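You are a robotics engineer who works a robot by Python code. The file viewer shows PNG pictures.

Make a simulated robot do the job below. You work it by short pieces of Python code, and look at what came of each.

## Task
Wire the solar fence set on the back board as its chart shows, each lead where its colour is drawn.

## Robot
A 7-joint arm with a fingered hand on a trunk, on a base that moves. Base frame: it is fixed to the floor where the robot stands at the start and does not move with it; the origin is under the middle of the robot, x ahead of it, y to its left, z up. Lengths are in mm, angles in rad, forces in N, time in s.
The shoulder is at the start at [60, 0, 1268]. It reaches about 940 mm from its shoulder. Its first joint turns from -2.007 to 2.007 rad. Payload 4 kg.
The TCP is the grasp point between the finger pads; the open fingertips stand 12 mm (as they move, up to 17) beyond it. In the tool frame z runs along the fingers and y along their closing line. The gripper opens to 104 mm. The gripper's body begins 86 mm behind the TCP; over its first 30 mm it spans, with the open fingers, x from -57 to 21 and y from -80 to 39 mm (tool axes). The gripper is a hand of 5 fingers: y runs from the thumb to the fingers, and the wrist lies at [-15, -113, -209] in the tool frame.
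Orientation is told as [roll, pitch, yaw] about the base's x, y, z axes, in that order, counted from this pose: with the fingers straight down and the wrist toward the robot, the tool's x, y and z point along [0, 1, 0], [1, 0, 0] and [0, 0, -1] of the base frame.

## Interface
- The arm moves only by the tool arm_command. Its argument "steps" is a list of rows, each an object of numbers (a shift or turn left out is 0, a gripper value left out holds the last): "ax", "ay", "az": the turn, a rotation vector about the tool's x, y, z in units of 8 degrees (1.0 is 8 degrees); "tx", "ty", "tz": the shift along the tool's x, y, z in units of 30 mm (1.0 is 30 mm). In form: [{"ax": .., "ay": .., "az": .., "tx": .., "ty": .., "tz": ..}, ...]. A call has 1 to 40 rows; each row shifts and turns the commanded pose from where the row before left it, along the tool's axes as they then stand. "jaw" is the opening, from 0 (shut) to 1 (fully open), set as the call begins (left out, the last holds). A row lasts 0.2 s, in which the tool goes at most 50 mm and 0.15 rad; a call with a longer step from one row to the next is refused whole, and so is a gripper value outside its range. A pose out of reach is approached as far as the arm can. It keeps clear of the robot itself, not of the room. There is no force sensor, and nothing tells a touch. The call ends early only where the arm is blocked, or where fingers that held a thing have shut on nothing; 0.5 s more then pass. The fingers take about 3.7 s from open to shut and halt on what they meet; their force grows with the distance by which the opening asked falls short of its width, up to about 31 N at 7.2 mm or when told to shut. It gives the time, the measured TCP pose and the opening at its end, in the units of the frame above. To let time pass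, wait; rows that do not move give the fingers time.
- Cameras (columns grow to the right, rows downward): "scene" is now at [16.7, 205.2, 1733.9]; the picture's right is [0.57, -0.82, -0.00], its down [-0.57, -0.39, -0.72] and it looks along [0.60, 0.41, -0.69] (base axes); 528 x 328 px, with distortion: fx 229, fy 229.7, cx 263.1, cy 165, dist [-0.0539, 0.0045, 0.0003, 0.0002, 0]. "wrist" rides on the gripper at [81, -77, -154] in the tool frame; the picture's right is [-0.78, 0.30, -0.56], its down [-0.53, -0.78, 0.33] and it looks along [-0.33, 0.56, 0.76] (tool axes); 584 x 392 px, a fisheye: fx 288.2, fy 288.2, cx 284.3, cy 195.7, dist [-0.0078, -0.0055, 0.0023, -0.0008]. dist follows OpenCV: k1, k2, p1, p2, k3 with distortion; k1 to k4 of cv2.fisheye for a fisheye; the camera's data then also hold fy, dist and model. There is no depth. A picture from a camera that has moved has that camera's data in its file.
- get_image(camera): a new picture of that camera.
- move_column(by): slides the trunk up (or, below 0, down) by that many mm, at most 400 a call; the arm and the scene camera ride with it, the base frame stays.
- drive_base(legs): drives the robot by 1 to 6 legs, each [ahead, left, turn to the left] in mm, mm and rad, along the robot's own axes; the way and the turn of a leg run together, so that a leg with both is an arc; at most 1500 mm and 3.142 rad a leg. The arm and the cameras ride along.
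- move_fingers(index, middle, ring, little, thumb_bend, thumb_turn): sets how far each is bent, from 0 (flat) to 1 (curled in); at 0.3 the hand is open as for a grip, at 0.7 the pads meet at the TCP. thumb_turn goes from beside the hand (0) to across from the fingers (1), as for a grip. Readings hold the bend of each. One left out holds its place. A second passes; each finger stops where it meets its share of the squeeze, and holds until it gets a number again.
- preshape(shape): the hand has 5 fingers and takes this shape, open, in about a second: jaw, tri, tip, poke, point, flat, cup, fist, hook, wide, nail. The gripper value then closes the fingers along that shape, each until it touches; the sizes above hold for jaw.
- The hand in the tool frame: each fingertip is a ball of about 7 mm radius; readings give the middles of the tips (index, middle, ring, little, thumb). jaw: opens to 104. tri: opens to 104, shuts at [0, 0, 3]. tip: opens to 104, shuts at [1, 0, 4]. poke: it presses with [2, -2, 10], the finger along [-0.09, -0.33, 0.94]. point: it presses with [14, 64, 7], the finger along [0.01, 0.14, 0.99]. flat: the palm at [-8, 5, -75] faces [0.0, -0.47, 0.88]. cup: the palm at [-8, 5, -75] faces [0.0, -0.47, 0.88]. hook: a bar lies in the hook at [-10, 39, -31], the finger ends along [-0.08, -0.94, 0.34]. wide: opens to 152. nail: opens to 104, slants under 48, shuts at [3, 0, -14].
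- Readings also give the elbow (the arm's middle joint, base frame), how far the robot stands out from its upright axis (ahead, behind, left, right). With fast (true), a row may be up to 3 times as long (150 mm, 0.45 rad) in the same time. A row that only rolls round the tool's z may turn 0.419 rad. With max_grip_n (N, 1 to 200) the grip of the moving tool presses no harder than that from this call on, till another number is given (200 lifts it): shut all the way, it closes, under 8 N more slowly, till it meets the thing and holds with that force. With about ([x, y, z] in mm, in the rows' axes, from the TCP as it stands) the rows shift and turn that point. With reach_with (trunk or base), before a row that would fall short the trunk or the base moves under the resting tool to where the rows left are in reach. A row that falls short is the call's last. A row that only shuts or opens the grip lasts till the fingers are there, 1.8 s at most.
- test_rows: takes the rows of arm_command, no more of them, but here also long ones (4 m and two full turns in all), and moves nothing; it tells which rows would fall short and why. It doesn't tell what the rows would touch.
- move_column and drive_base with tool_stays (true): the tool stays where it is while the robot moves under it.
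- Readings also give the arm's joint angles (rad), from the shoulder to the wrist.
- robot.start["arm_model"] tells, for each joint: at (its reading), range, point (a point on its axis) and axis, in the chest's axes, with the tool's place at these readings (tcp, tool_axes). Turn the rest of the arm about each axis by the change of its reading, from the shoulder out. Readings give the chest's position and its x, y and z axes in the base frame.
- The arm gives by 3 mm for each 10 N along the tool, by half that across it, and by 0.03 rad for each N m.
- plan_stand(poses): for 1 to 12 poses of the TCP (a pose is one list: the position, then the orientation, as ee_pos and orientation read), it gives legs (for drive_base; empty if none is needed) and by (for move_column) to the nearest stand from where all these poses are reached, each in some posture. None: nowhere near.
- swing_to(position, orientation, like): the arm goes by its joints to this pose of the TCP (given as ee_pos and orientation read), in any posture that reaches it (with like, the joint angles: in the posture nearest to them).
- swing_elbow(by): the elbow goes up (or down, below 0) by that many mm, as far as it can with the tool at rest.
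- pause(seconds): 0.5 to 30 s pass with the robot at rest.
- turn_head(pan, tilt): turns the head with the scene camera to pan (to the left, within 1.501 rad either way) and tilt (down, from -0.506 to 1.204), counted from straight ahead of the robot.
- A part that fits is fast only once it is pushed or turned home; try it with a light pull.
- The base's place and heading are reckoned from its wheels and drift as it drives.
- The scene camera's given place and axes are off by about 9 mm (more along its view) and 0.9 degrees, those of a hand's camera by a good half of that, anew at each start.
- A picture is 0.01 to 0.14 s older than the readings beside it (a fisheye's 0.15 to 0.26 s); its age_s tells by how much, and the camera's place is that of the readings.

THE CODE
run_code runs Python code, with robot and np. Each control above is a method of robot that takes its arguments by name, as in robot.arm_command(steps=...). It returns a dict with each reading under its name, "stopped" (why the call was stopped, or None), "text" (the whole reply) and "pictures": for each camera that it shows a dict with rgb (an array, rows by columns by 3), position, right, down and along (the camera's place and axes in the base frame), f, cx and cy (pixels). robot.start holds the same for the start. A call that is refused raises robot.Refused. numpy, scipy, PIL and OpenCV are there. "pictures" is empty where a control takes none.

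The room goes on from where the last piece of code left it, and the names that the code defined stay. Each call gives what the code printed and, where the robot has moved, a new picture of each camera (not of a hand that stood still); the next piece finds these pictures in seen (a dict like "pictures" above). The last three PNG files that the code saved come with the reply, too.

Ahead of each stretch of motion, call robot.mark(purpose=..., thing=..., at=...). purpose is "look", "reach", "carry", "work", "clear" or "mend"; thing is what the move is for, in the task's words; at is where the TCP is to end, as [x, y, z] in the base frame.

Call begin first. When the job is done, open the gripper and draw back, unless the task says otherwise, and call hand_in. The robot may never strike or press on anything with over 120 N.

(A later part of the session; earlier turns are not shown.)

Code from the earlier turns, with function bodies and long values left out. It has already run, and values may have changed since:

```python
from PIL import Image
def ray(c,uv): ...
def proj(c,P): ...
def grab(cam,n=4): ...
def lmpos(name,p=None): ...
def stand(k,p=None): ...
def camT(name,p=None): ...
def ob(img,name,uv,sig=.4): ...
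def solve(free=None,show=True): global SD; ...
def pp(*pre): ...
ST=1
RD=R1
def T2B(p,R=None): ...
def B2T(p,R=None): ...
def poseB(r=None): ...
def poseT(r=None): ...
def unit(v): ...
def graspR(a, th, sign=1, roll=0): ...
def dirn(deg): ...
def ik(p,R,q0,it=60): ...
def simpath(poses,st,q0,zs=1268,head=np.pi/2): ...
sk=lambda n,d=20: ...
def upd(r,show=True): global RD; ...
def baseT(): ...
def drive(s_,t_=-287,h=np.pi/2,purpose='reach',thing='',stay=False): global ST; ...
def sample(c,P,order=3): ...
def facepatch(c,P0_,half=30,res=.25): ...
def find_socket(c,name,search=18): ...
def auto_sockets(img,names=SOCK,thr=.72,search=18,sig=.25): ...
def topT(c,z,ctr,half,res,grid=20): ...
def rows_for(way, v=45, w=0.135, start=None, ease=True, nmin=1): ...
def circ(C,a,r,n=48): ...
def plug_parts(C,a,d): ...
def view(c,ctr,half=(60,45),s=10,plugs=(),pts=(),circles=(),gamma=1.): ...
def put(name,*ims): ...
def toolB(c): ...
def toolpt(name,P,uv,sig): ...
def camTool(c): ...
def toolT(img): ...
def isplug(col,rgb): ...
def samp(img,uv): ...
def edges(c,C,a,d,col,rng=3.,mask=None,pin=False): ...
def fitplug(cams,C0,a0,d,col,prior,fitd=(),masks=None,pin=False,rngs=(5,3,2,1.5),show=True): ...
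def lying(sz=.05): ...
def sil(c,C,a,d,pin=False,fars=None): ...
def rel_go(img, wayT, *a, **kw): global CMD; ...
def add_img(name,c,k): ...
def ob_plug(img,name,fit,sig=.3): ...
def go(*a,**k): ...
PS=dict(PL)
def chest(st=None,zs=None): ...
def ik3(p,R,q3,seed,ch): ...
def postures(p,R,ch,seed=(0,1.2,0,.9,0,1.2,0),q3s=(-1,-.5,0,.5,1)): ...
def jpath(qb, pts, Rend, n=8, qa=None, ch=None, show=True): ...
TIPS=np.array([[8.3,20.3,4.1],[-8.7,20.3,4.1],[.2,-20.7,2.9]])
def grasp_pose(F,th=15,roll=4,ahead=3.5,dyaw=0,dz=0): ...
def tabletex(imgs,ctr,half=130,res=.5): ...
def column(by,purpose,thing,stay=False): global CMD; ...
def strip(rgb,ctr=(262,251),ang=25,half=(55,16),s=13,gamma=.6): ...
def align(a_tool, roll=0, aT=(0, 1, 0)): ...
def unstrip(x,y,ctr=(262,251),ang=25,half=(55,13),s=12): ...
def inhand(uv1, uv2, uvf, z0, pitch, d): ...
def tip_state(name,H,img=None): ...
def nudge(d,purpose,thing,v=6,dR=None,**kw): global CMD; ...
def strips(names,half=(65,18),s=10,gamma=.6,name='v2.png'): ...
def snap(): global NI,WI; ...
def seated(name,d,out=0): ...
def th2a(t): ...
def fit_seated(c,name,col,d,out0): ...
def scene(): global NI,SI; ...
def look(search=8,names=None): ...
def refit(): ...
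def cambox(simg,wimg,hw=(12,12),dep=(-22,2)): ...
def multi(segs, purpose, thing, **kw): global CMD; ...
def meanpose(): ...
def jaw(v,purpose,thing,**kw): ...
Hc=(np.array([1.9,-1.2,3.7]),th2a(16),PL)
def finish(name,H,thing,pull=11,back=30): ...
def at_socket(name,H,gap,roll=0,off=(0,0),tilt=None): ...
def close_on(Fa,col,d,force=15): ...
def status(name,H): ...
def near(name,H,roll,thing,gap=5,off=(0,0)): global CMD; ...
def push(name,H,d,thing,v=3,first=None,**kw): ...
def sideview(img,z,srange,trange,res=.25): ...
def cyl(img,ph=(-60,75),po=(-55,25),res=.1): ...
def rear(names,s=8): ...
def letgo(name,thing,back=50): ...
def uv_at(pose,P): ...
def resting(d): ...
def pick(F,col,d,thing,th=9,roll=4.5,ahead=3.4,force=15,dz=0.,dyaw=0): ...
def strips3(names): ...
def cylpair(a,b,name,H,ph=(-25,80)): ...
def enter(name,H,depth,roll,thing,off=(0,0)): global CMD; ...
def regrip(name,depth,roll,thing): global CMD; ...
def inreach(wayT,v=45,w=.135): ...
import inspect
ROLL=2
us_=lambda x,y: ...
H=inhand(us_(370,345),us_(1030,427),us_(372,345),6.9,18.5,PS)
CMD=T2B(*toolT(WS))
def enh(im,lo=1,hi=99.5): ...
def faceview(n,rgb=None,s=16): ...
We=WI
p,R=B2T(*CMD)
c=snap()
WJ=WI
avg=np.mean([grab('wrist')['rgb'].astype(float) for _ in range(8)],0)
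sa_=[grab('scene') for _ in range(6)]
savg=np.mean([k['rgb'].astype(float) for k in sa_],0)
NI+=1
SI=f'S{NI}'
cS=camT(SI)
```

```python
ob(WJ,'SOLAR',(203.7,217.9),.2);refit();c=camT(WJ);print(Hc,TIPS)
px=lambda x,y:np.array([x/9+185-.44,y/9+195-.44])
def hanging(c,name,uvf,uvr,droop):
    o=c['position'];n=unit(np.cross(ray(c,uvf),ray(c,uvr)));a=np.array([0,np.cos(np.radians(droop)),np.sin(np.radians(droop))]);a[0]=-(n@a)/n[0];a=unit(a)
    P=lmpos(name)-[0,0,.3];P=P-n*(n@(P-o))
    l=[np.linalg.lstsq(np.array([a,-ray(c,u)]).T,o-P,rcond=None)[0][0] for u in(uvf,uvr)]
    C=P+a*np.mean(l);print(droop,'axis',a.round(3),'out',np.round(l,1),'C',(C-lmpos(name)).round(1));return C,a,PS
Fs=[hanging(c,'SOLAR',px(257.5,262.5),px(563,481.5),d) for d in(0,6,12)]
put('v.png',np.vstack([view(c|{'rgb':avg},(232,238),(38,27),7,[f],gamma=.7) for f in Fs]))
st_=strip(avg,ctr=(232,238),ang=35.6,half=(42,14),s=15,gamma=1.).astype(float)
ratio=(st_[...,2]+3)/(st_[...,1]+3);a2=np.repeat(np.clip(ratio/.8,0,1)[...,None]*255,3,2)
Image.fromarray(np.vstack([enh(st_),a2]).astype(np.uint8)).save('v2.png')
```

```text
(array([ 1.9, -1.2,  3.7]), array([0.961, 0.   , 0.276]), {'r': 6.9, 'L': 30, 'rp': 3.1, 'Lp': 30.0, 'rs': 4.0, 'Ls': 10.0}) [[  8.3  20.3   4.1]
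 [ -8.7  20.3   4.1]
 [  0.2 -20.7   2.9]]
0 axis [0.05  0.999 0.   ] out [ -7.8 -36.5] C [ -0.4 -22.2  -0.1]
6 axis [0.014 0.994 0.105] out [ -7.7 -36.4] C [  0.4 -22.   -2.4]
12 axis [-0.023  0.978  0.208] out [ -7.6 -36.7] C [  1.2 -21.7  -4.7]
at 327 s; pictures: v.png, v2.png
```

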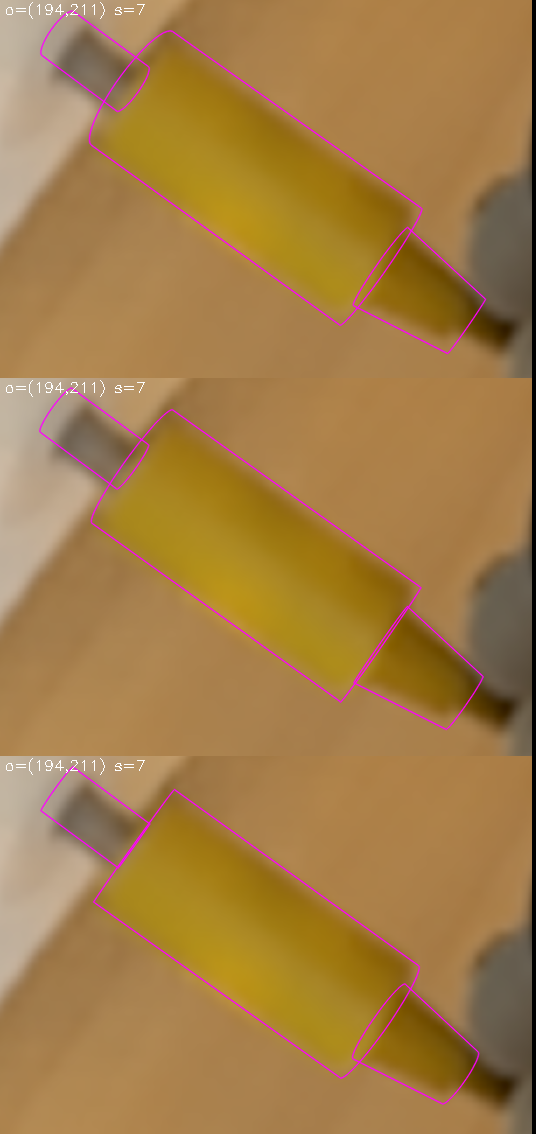

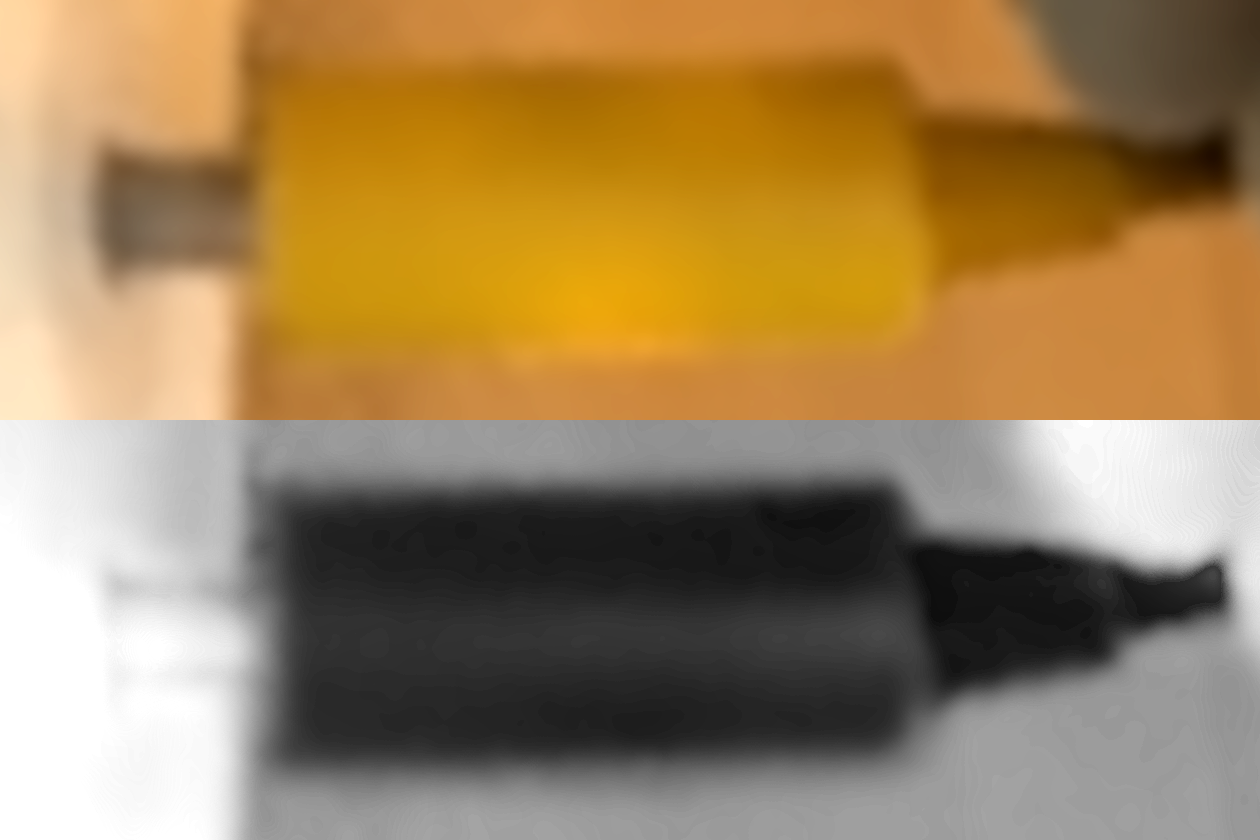

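```python
CMD=T2B(*meanpose());p,R=B2T(*CMD)
multi([([(p+[2,0,5],R)],3,.05)],'mend','yellow lead')
c=snap();print(toolT(WJ)[0],toolT(WI)[0],poseT()[0],RD['fingertips'])
avg2=np.mean([grab('wrist')['rgb'].astype(float) for _ in range(6)],0)
Image.fromarray(np.vstack([enh(strip(k,ctr=(240,244),ang=35.6,half=(52,20),s=12,gamma=.8).astype(float)) for k in(avg,avg2)])).save('v2.png')
```

```text
t 328.1 q [ 0.37  1.18  0.92  1.17 -1.67  1.22  2.34]
[ 164.213  469.197 1160.822] [ 167.834  469.311 1165.772] [ 168.836  470.466 1165.5  ] [[8.2, 0.5, 4.2], [-9.2, 3.1, 3.7], [-25.3, -5.4, -61.2], [-36.2, -7.4, -65.6], [-0.2, -6.0, 3.2]]
at 328 s; pictures: scene, wrist, v2.png
```

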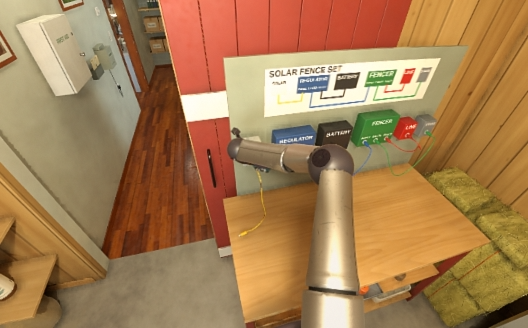

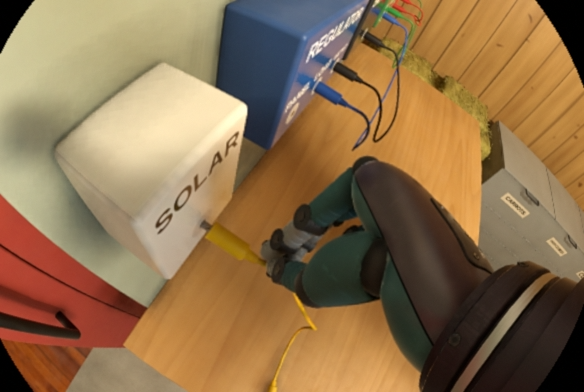

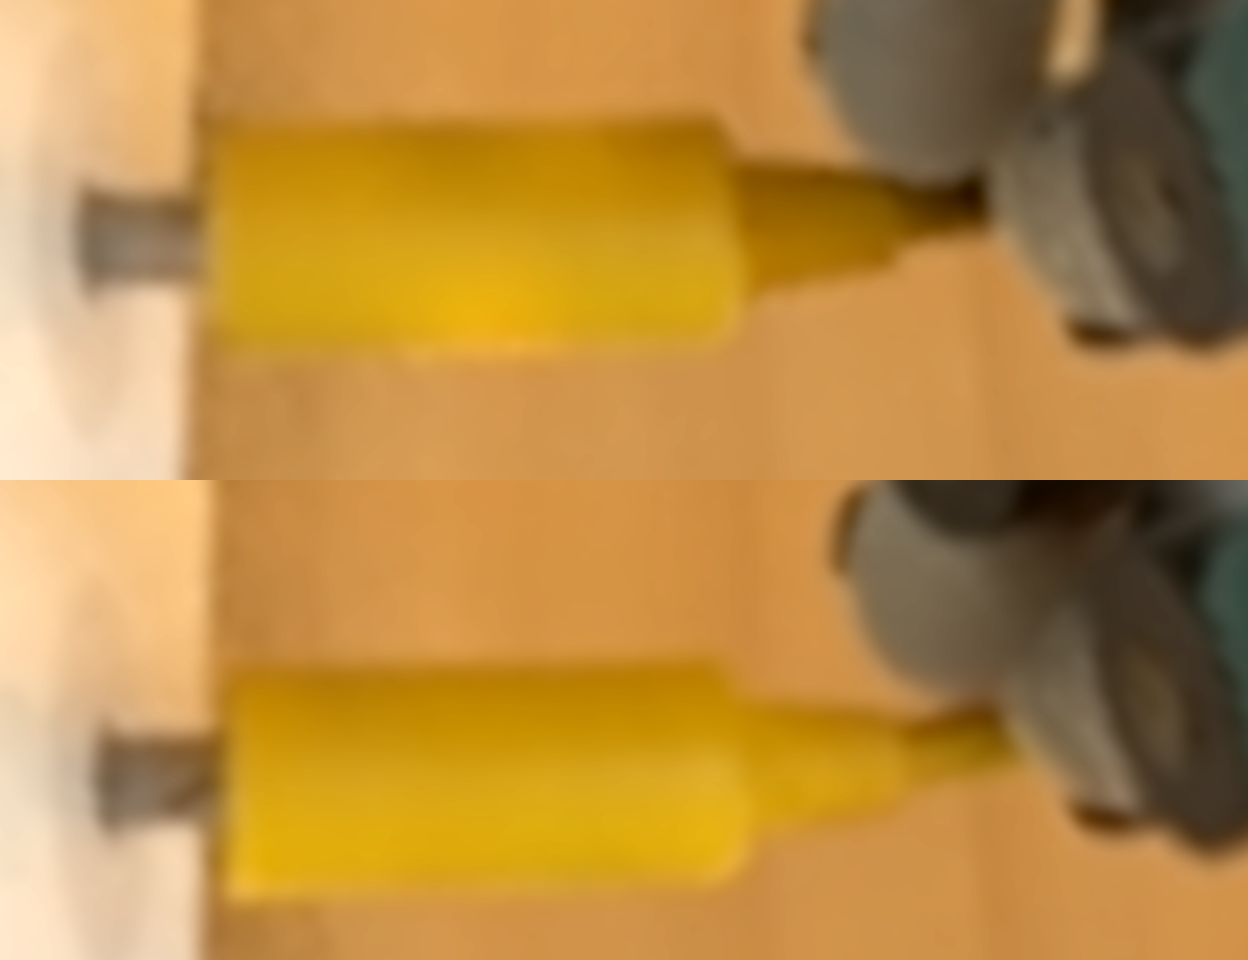

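```python
Fh=hanging(camT(WJ),'SOLAR',px(257.5,262.5),px(563,481.5),9)
ob(WI,'SOLAR',unstrip(105,780-480,ctr=(240,244),ang=35.6,half=(52,20),s=12),.25);refit();WK2=WI
Hg=(np.array([3.6,-1.7,3.8]),unit([np.cos(np.radians(11)),-.02,np.sin(np.radians(11))]),PS)
Rg=align(Hg[1],ROLL,Fh[1]);pg=Fh[0]-Rg@Hg[0];print(pg,toolT(WI)[0],B2T(*CMD)[0])
jaw(.23,'mend','yellow lead')
CMD=T2B(*toolT(WI))
multi([([(pg-Fh[1]*14+[0,0,1],Rg),(pg,Rg)],8,.07)],'mend','yellow lead')
c=snap();Wa=WI;print(toolT(WI)[0],poseT()[0])
strips3(['W146',WI])
put('v.png',view(camT('TC')|{'rgb':c['rgb']},(265,252),(45,30),11,[Hg],gamma=.7))
```

```text
9 axis [-0.005  0.988  0.156] out [ -7.6 -36.5] C [  0.8 -21.8  -3.5]
[ 160.827  502.656 1158.554] [ 166.425  469.175 1165.41 ] [ 166.55   469.748 1165.461]
 jaw 25.3 [[8.5, 19.4, 3.7], [-7.4, 18.8, 4.3], [-0.1, -20.2, 3.7]] None
t 331.0 q [ 0.2   1.3   0.88  0.83 -1.59  1.36  2.31]
[ 161.843  502.533 1159.491] [ 161.651  503.084 1158.4  ]
at 331 s; pictures: scene, wrist, v2.png, v.png
```

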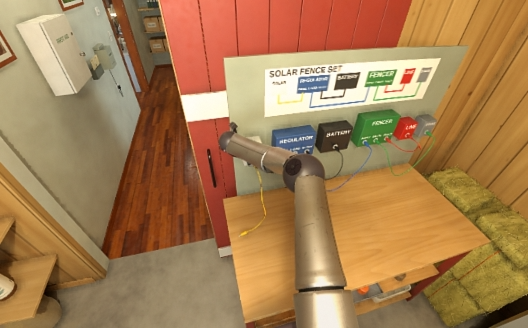

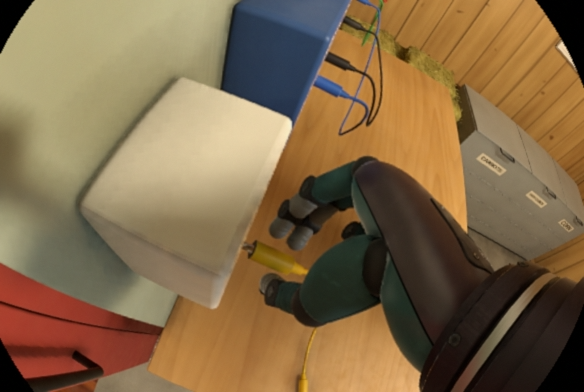

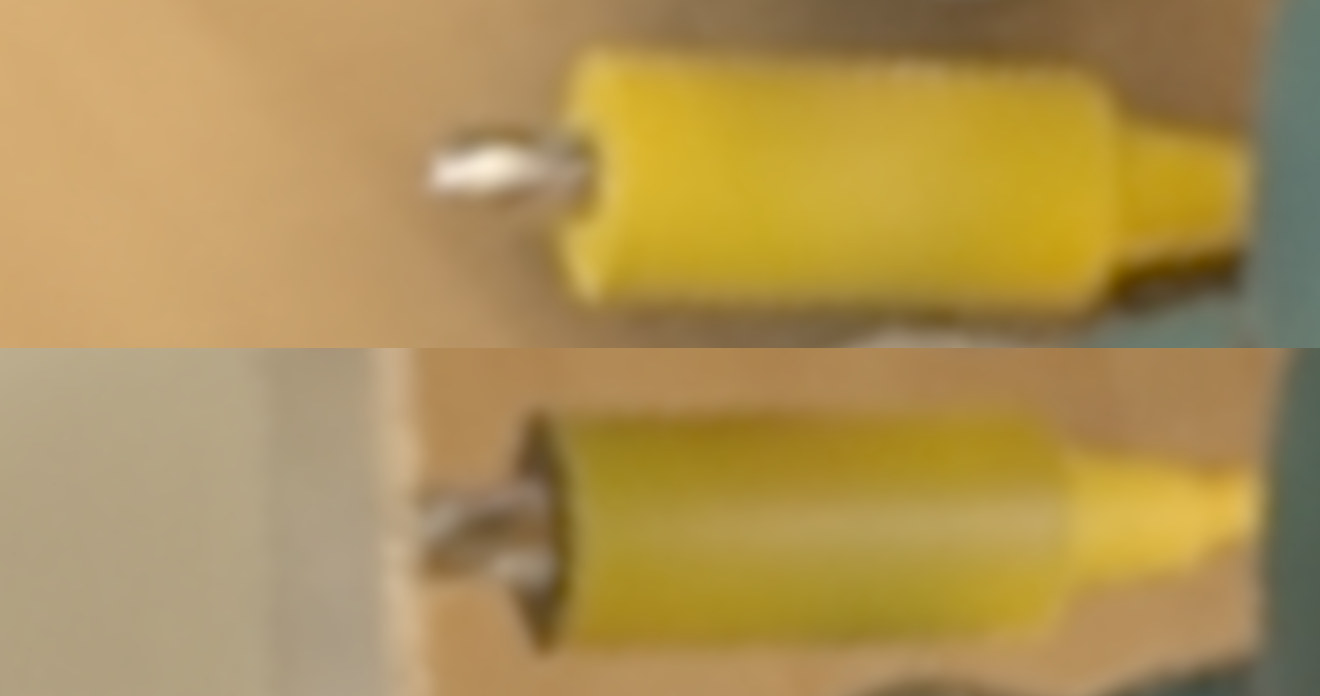

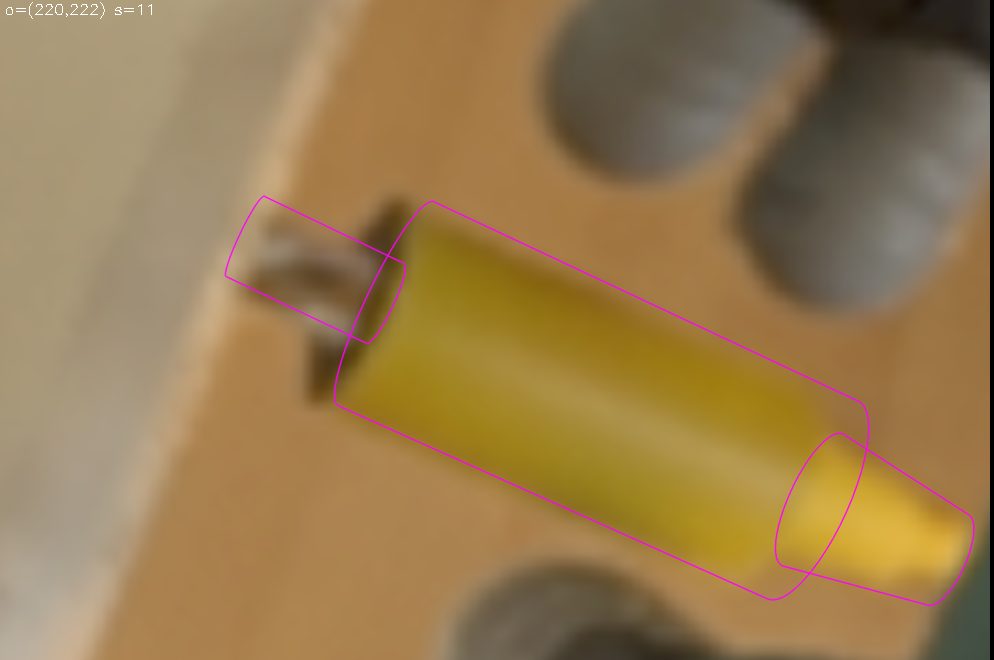

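```python
ob(Wa,'SOLAR',unstrip(416,535-348),.2);refit()
u1=lambda x,y:unstrip(x,y,ctr=(240,244),ang=35.6,half=(52,20),s=12)
def tri2(prs):
    A=np.zeros((3,3));b=np.zeros(3)
    for c_,uv in prs:
        d=unit(ray(c_,uv));M=np.eye(3)-np.outer(d,d);A+=M;b+=M@c_['position']
    return np.linalg.solve(A,b)
for nm,a0,a1,a2 in(('hole',(86,241),(103,300),(416,187)),('front',(212,239),(228,300),(542,184)),('rear',(722,232),(728,292),(1040,175)),('end',(897,220),(905,277),(1205,160))):
    print(nm,(tri2([(camT(WJ),u1(*a0)),(camT(WK2),u1(*a1)),(camT(Wa),unstrip(*a2))])-lmpos('SOLAR')).round(1))
p,R=toolT(Wa);print(p,camT(Wa)['position'])
for d_ in(9,13,17):
    f=hanging(camT(Wa),'SOLAR',unstrip(542,184),unstrip(1040,175),d_);print('   tool',R.T@(f[0]-p),R.T@f[1])
```

```text
hole [-0.1  0.   0.2]
front [ 0.4 -7.  -1.7]
rear [  1.2 -36.   -6.9]
end [  2.  -46.3  -8.6]
[ 160.798  501.173 1159.234] [  93.523  527.617 1341.409]
9 axis [-0.02   0.987  0.156] out [ -7.1 -36.3] C [  0.7 -21.4  -3.6]
   tool [ 5.145 -1.784  5.152] [ 0.982 -0.036  0.186]
13 axis [-0.045  0.973  0.225] out [ -7.2 -37.3] C [  1.2 -21.7  -5.2]
   tool [ 4.375 -1.155  6.564] [ 0.991 -0.064  0.118]
17 axis [-0.07   0.954  0.292] out [ -7.3 -38.6] C [  1.8 -21.9  -6.9]
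   tool [ 3.561 -0.489  8.057] [ 0.995 -0.091  0.049]
at 331 s; pictures: none, as the robot has not moved
```

```python
p,R=B2T(*CMD)
multi([([(p+R@np.array([1.,0,2.4]),R)],3,.05)],'mend','yellow lead')
snap();Wa2=WI;print(toolT(WI)[0],poseT()[0])
jaw(0,'mend','yellow lead',max_grip_n=15)
snap();Wb=WI;strips3([Wa,Wa2,Wb]);print(toolT(WI)[0],poseT()[0])
```

```text
t 331.5 q [ 0.2   1.31  0.88  0.82 -1.59  1.35  2.31]
[ 160.834  504.702 1156.965] [ 160.467  504.392 1156.2  ]
 jaw 8.7 [[8.4, 9.0, 3.3], [-7.5, 9.7, 4.2], [0.4, -14.0, 2.2]] None
[ 160.762  504.724 1156.69 ] [ 160.368  504.379 1155.9  ]
at 333 s; pictures: scene, wrist, v2.png
```

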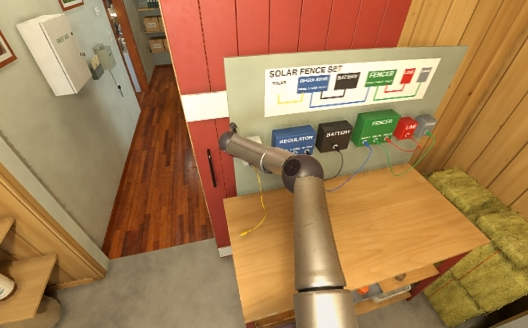

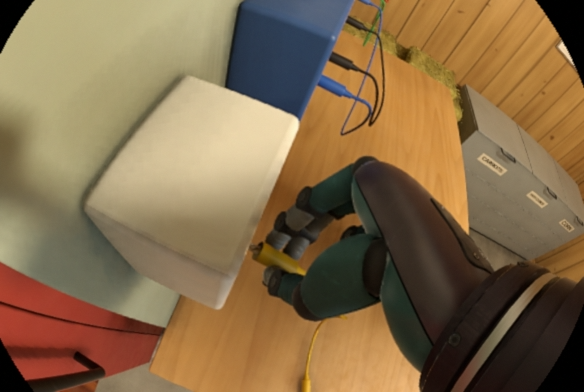

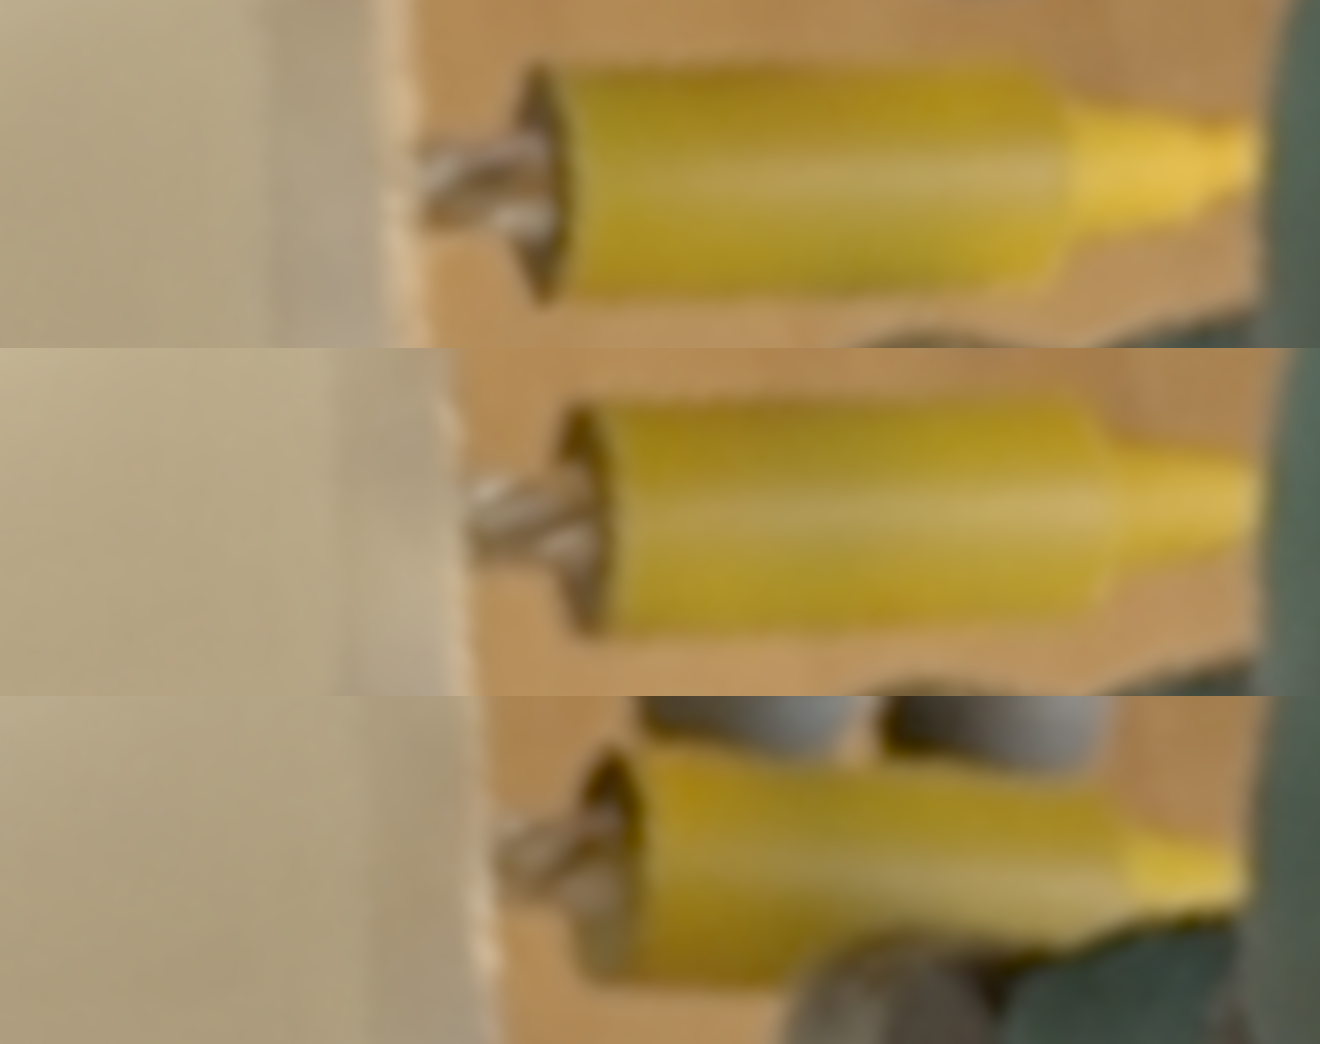

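```python
ob(Wb,'SOLAR',unstrip(488,162),.2);refit()
H=inhand(unstrip(608,168),unstrip(1100,195),unstrip(608,168),3.3,6.5,PS)
p,R=toolT(Wb);Cw=p+R@H[0]-lmpos('SOLAR');print('C',Cw,'axis',R@H[1],p,camT(Wb)['position'])
a_t=unit([np.cos(np.radians(12)),H[1][1],np.sin(np.radians(12))])
R2=align(a_t,ROLL);p2=lmpos('SOLAR')+[-.7,-np.linalg.norm(Cw)+1.5,.3]-R2@H[0];print(p2,p2+R2@camT('TC')['position'])
CMD=T2B(p,R);inreach([(p2,R2),(p2+[0,16,0],R2)],3,.05)
multi([([(p2,R2)],2,.035)],'work','yellow lead')
H=(H[0],a_t,PS)
m,cm=status('SOLAR',H);We=WI;strips3([Wb,WI])
```

```text
in hand [ 1.66 -2.28  3.49] [0.993 0.012 0.113] tip [26.01 -1.99  6.26]
C [ -0.205 -21.248  -5.833] axis [0.029 0.973 0.231] [ 160.441  505.166 1156.581] [  93.093  530.741 1338.853]
[ 160.001  506.324 1163.072] [  91.133  554.847 1340.034]
t 334.6 q [ 0.13  1.36  0.89  0.61 -1.53  1.46  2.07]
  tip: cmd [-0.7  4.   0.3] cam [-0.   3.5  0.5] read [ 1.2  3.3 -1.3] gap 8.5 [[8.7, 8.9, 3.7], [-8.3, 9.1, 4.8], [0.4, -14.0, 2.2]]
at 335 s; pictures: scene, wrist, v2.png
```

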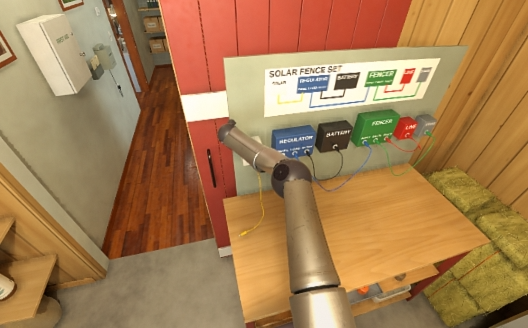

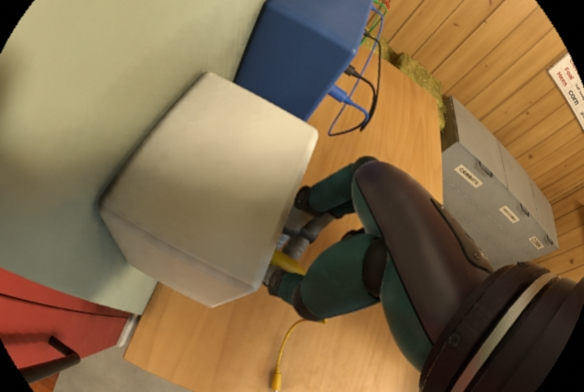

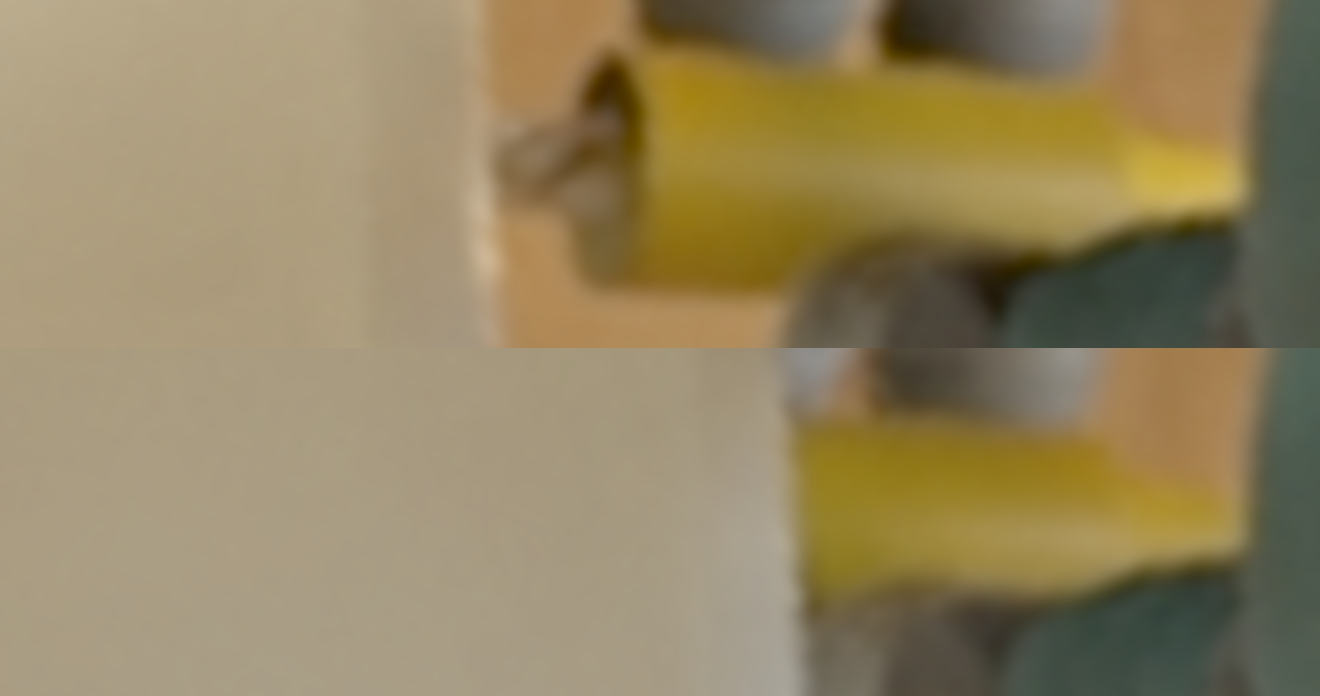

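```python
m,cm=push('SOLAR',H,[-1.8,11.5,.3],'yellow lead',v=2.5,jaw=0,max_grip_n=22);strips3([We,WI]);print(camT(WI)['position'])
```

```text
t 336.2 q [ 0.08  1.4   0.88  0.48 -1.52  1.47  2.  ]
  tip: cmd [-2.5 15.5  0.6] cam [ 0.3 11.2  3.2] read [ 1.6 12.   1.1] gap 6.2 [[8.0, 7.9, 4.3], [-12.5, 8.5, 3.4], [-5.7, -12.5, 1.5]]
[  91.603  563.23  1342.589]
at 336 s; pictures: scene, wrist, v2.png
```

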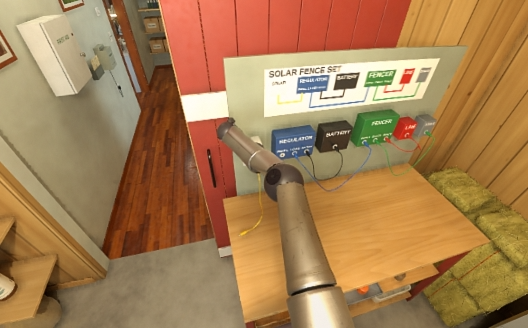

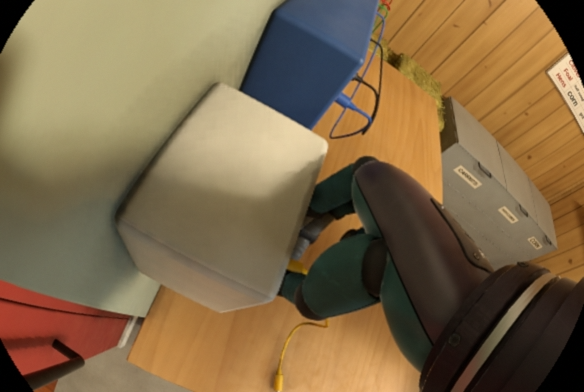

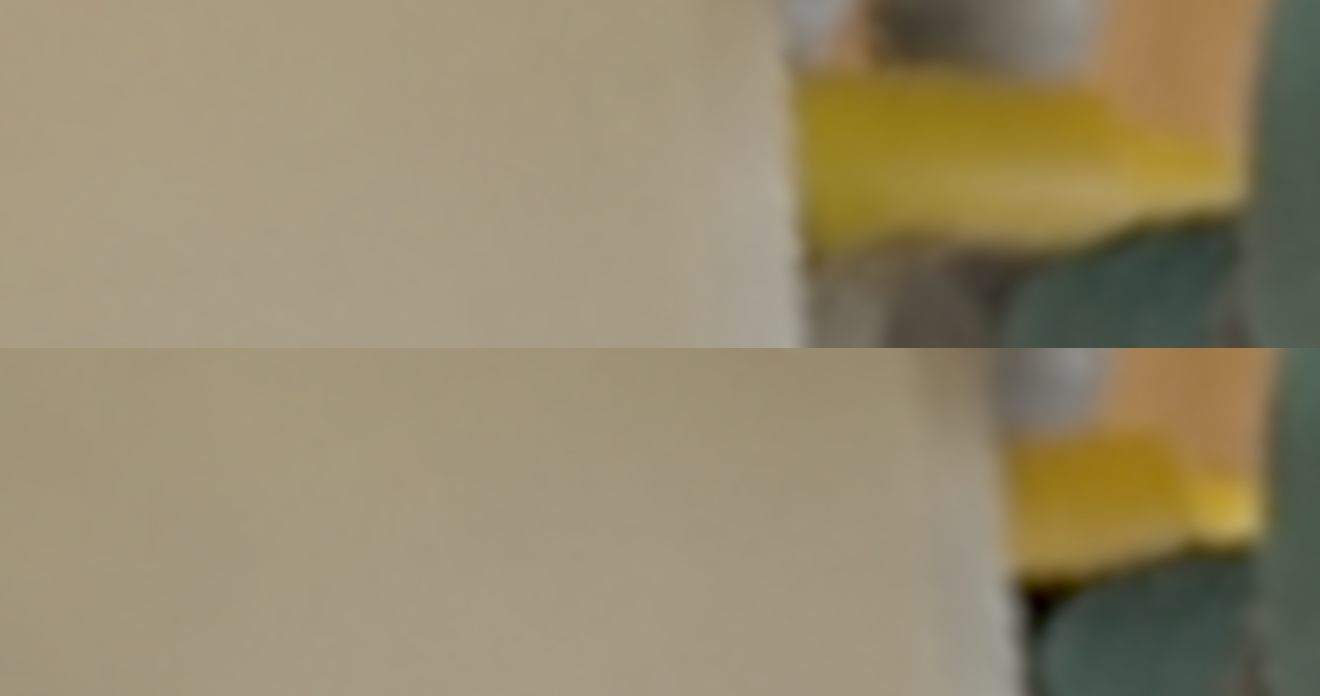

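```python
Wd=WI
m,cm=push('SOLAR',H,[-.8,3.3,-1.],'yellow lead',v=2);strips3([We,Wd,WI]);print(camT(WI)['position'])
```

```text
t 337.3 q [ 0.06  1.41  0.88  0.44 -1.52  1.47  1.99]
  tip: cmd [-3.3 18.8 -0.4] cam [ 1.8 11.7  1.9] read [ 1.9 11.4  2.3] gap 5.4 [[9.2, 7.5, 2.6], [-5.1, 9.5, 4.0], [-4.8, -12.9, 2.3]]
[  93.271  564.45  1341.285]
at 337 s; pictures: scene, wrist, v2.png
```

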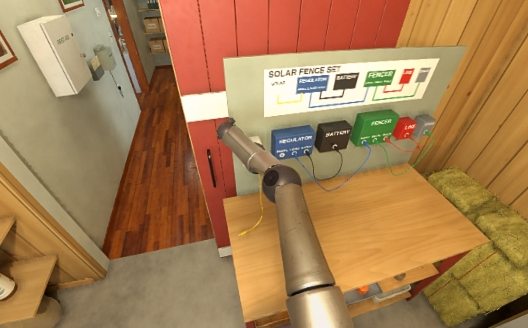

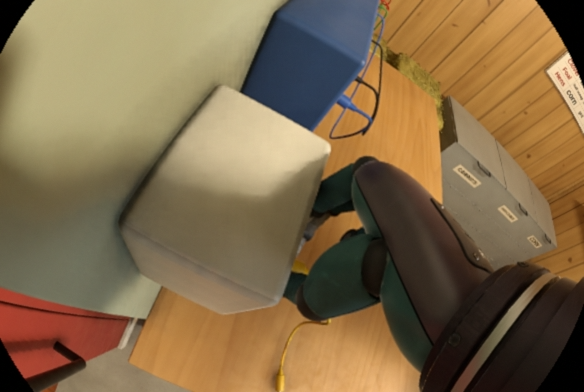

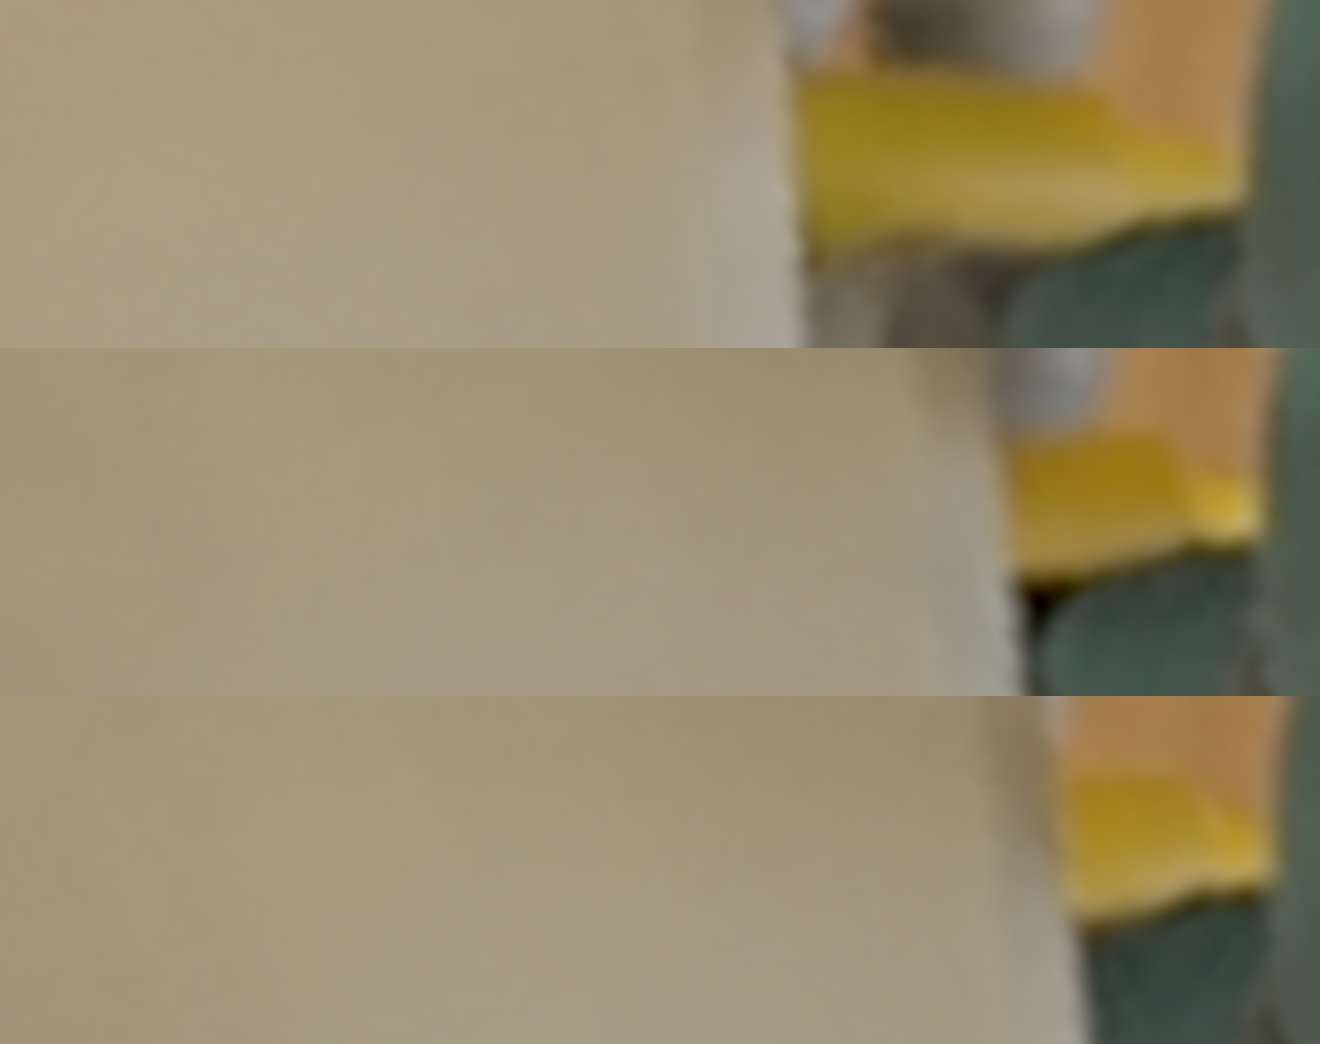

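```python
p,R=B2T(*CMD)
multi([([(p+[1.5,-7,0],R)],4,.05)],'mend','yellow lead')
jaw(.2,'mend','yellow lead')
p,R=B2T(*CMD)
multi([([(p+[.3,-8.5,0],R)],4.5,.05)],'mend','yellow lead')
m,cm=status('SOLAR',H);Wa=WI;strips3([We,WI])
p,R=toolT(WI);print(p,camT(WI)['position'])
put('v.png',view(camT(WI),(275,255),(45,30),11,[seated('SOLAR',PS,0)],gamma=.7))
```

```text
t 338.0 q [ 0.09  1.39  0.88  0.51 -1.52  1.46  2.03]
 jaw 22.1 [[7.8, 20.7, 4.4], [-8.8, 18.4, 3.9], [-0.7, -18.8, 3.5]] None
t 340.6 q [ 0.13  1.36  0.92  0.61 -1.56  1.46  2.08]
  tip: cmd [-1.5  3.3 -0.4] cam [-0.9  2.5 -1.2] read [-0.3  2.8 -1.3] gap 20.1 [[9.3, 18.4, 4.4], [-8.8, 18.4, 3.9], [-0.7, -18.8, 3.5]]
[ 159.821  504.853 1161.494] [  90.728  552.897 1338.499]
at 341 s; pictures: scene, wrist, v2.png, v.png
```

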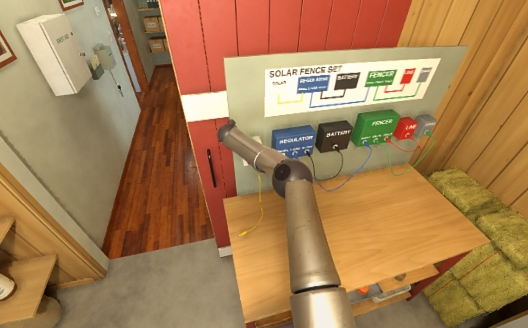

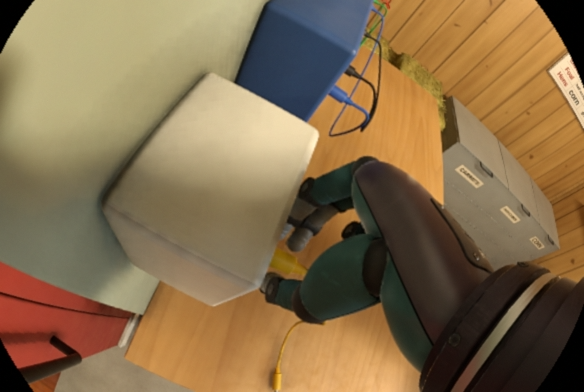

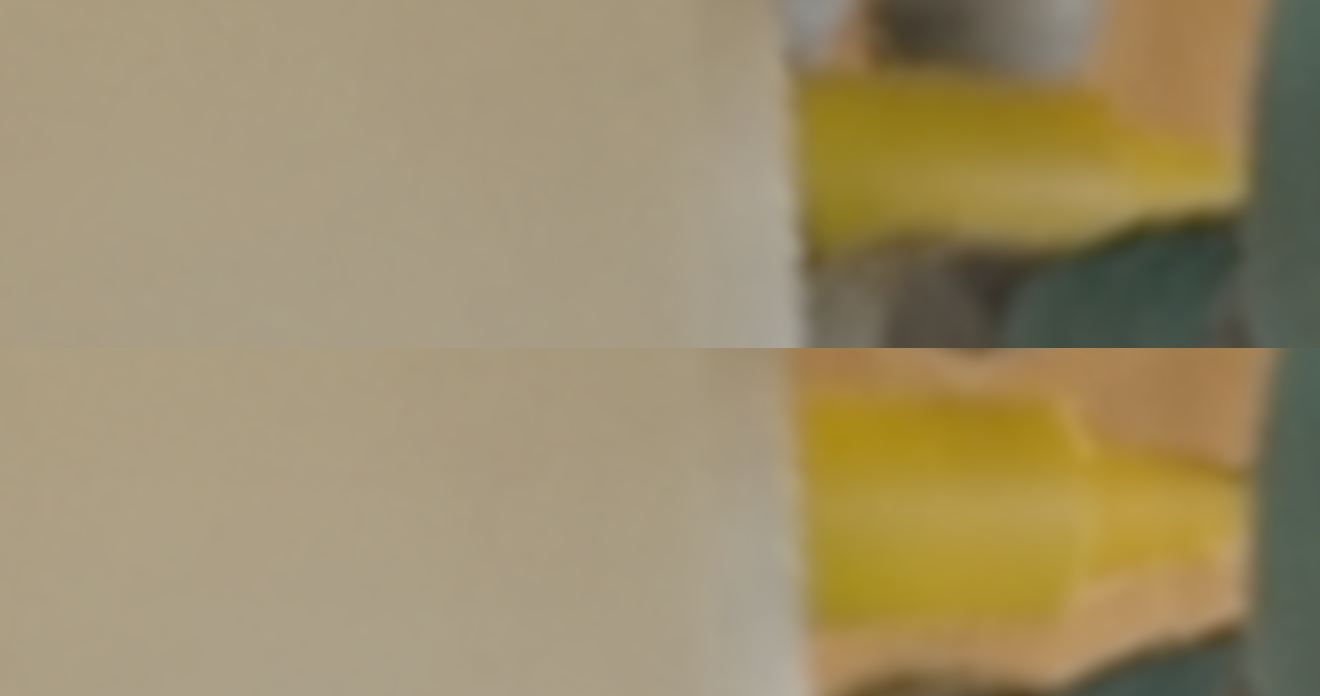

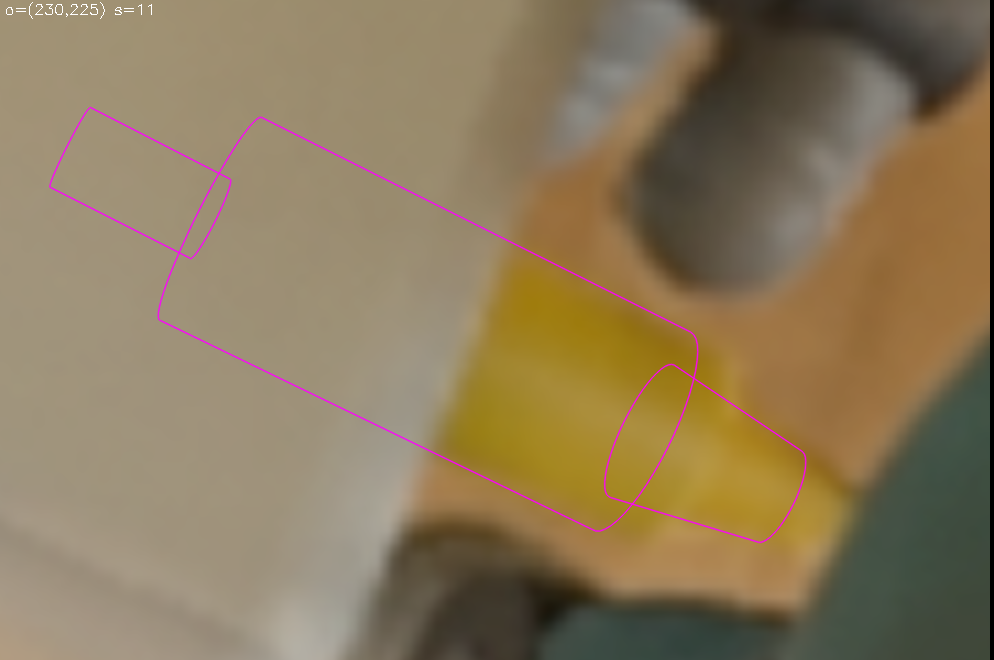

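```python
p,R=B2T(*CMD)
multi([([(p+[0,-1.8,.4],R)],3,.05)],'mend','yellow lead')
jaw(0,'work','yellow lead',max_grip_n=26)
snap();Wb=WI
m,cm=push('SOLAR',H,[-2.5,11,-1.2],'yellow lead',v=2.3);Wd=WI;strips3([Wa,Wb,WI])
```

```text
t 341.2 q [ 0.14  1.36  0.92  0.64 -1.56  1.46  2.09]
 jaw 6.0 [[7.5, 9.6, 4.3], [-7.6, 11.4, 4.2], [-0.2, -11.8, 2.9]] None
t 344.1 q [ 0.1   1.39  0.92  0.52 -1.55  1.48  2.03]
  tip: cmd [-4.  12.5 -1.2] cam [-0.4  5.9  1.6] read [-0.7  5.7  0.2] gap 5.7 [[7.5, 9.6, 4.3], [-9.1, 10.8, 4.0], [-3.7, -11.2, 2.5]]
at 344 s; pictures: scene, wrist, v2.png
```

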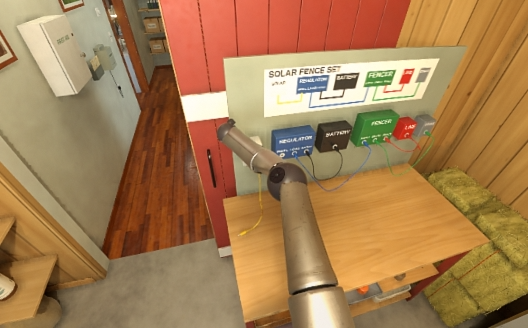

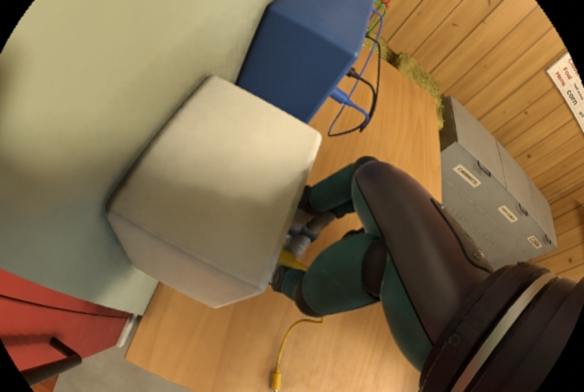

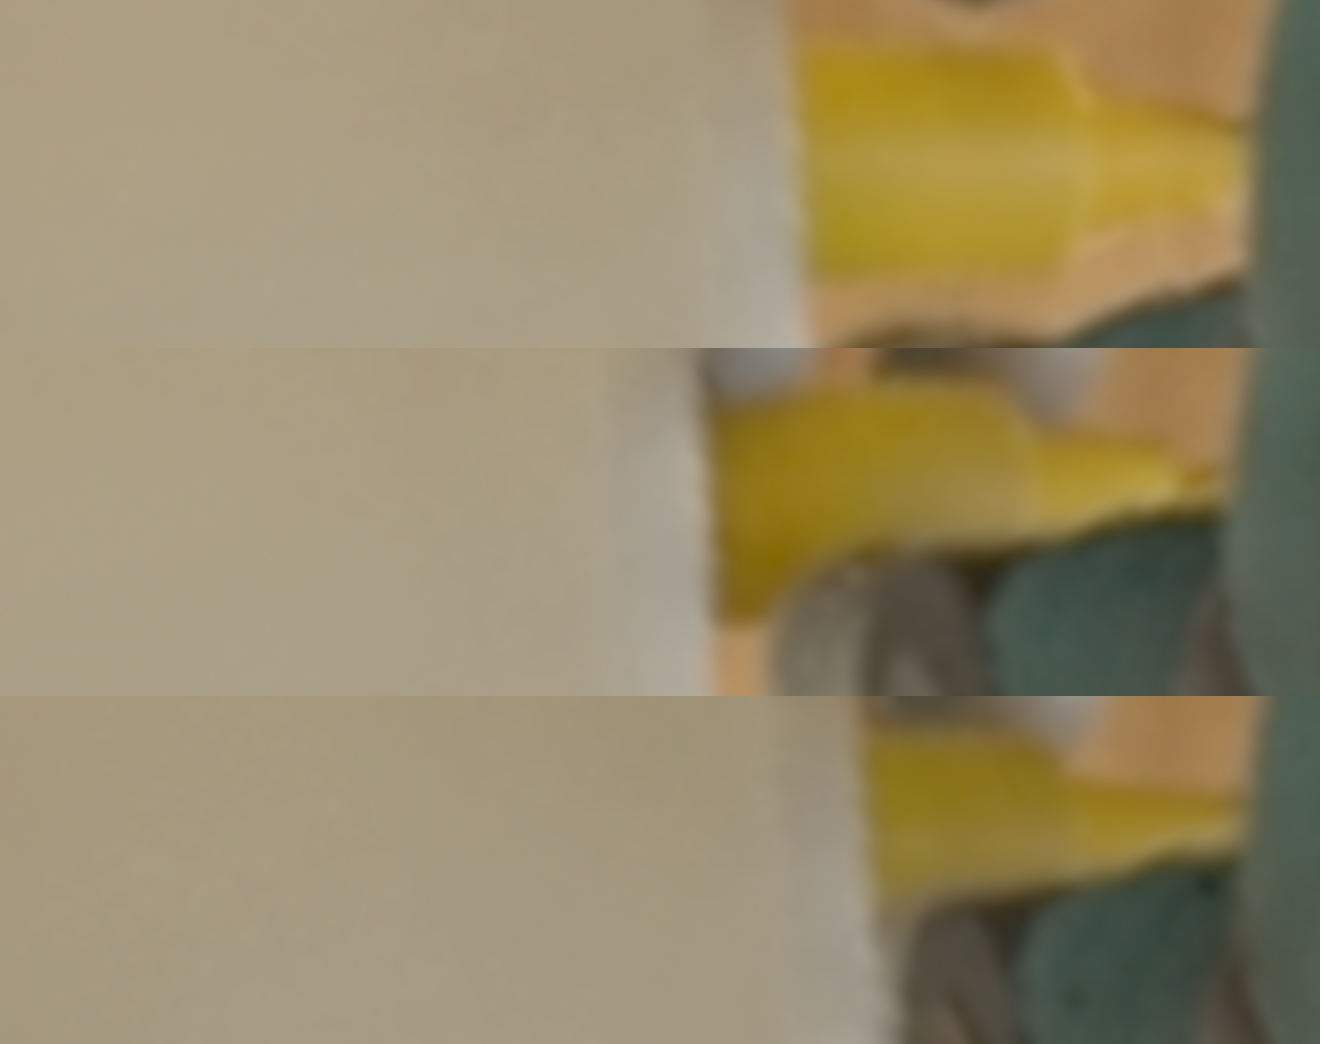

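```python
m,cm=push('SOLAR',H,[-.7,2.7,-.7],'yellow lead',v=2);strips3([Wa,Wd,WI])
```

```text
t 345.0 q [ 0.08  1.4   0.92  0.49 -1.55  1.48  2.02]
  tip: cmd [-4.7 15.2 -1.9] cam [-0.1  7.4  0.4] read [-0.4  6.9  1. ] gap 5.7 [[7.5, 9.6, 4.3], [-9.1, 10.8, 4.0], [-3.1, -10.8, 2.2]]
at 345 s; pictures: scene, wrist, v2.png
```

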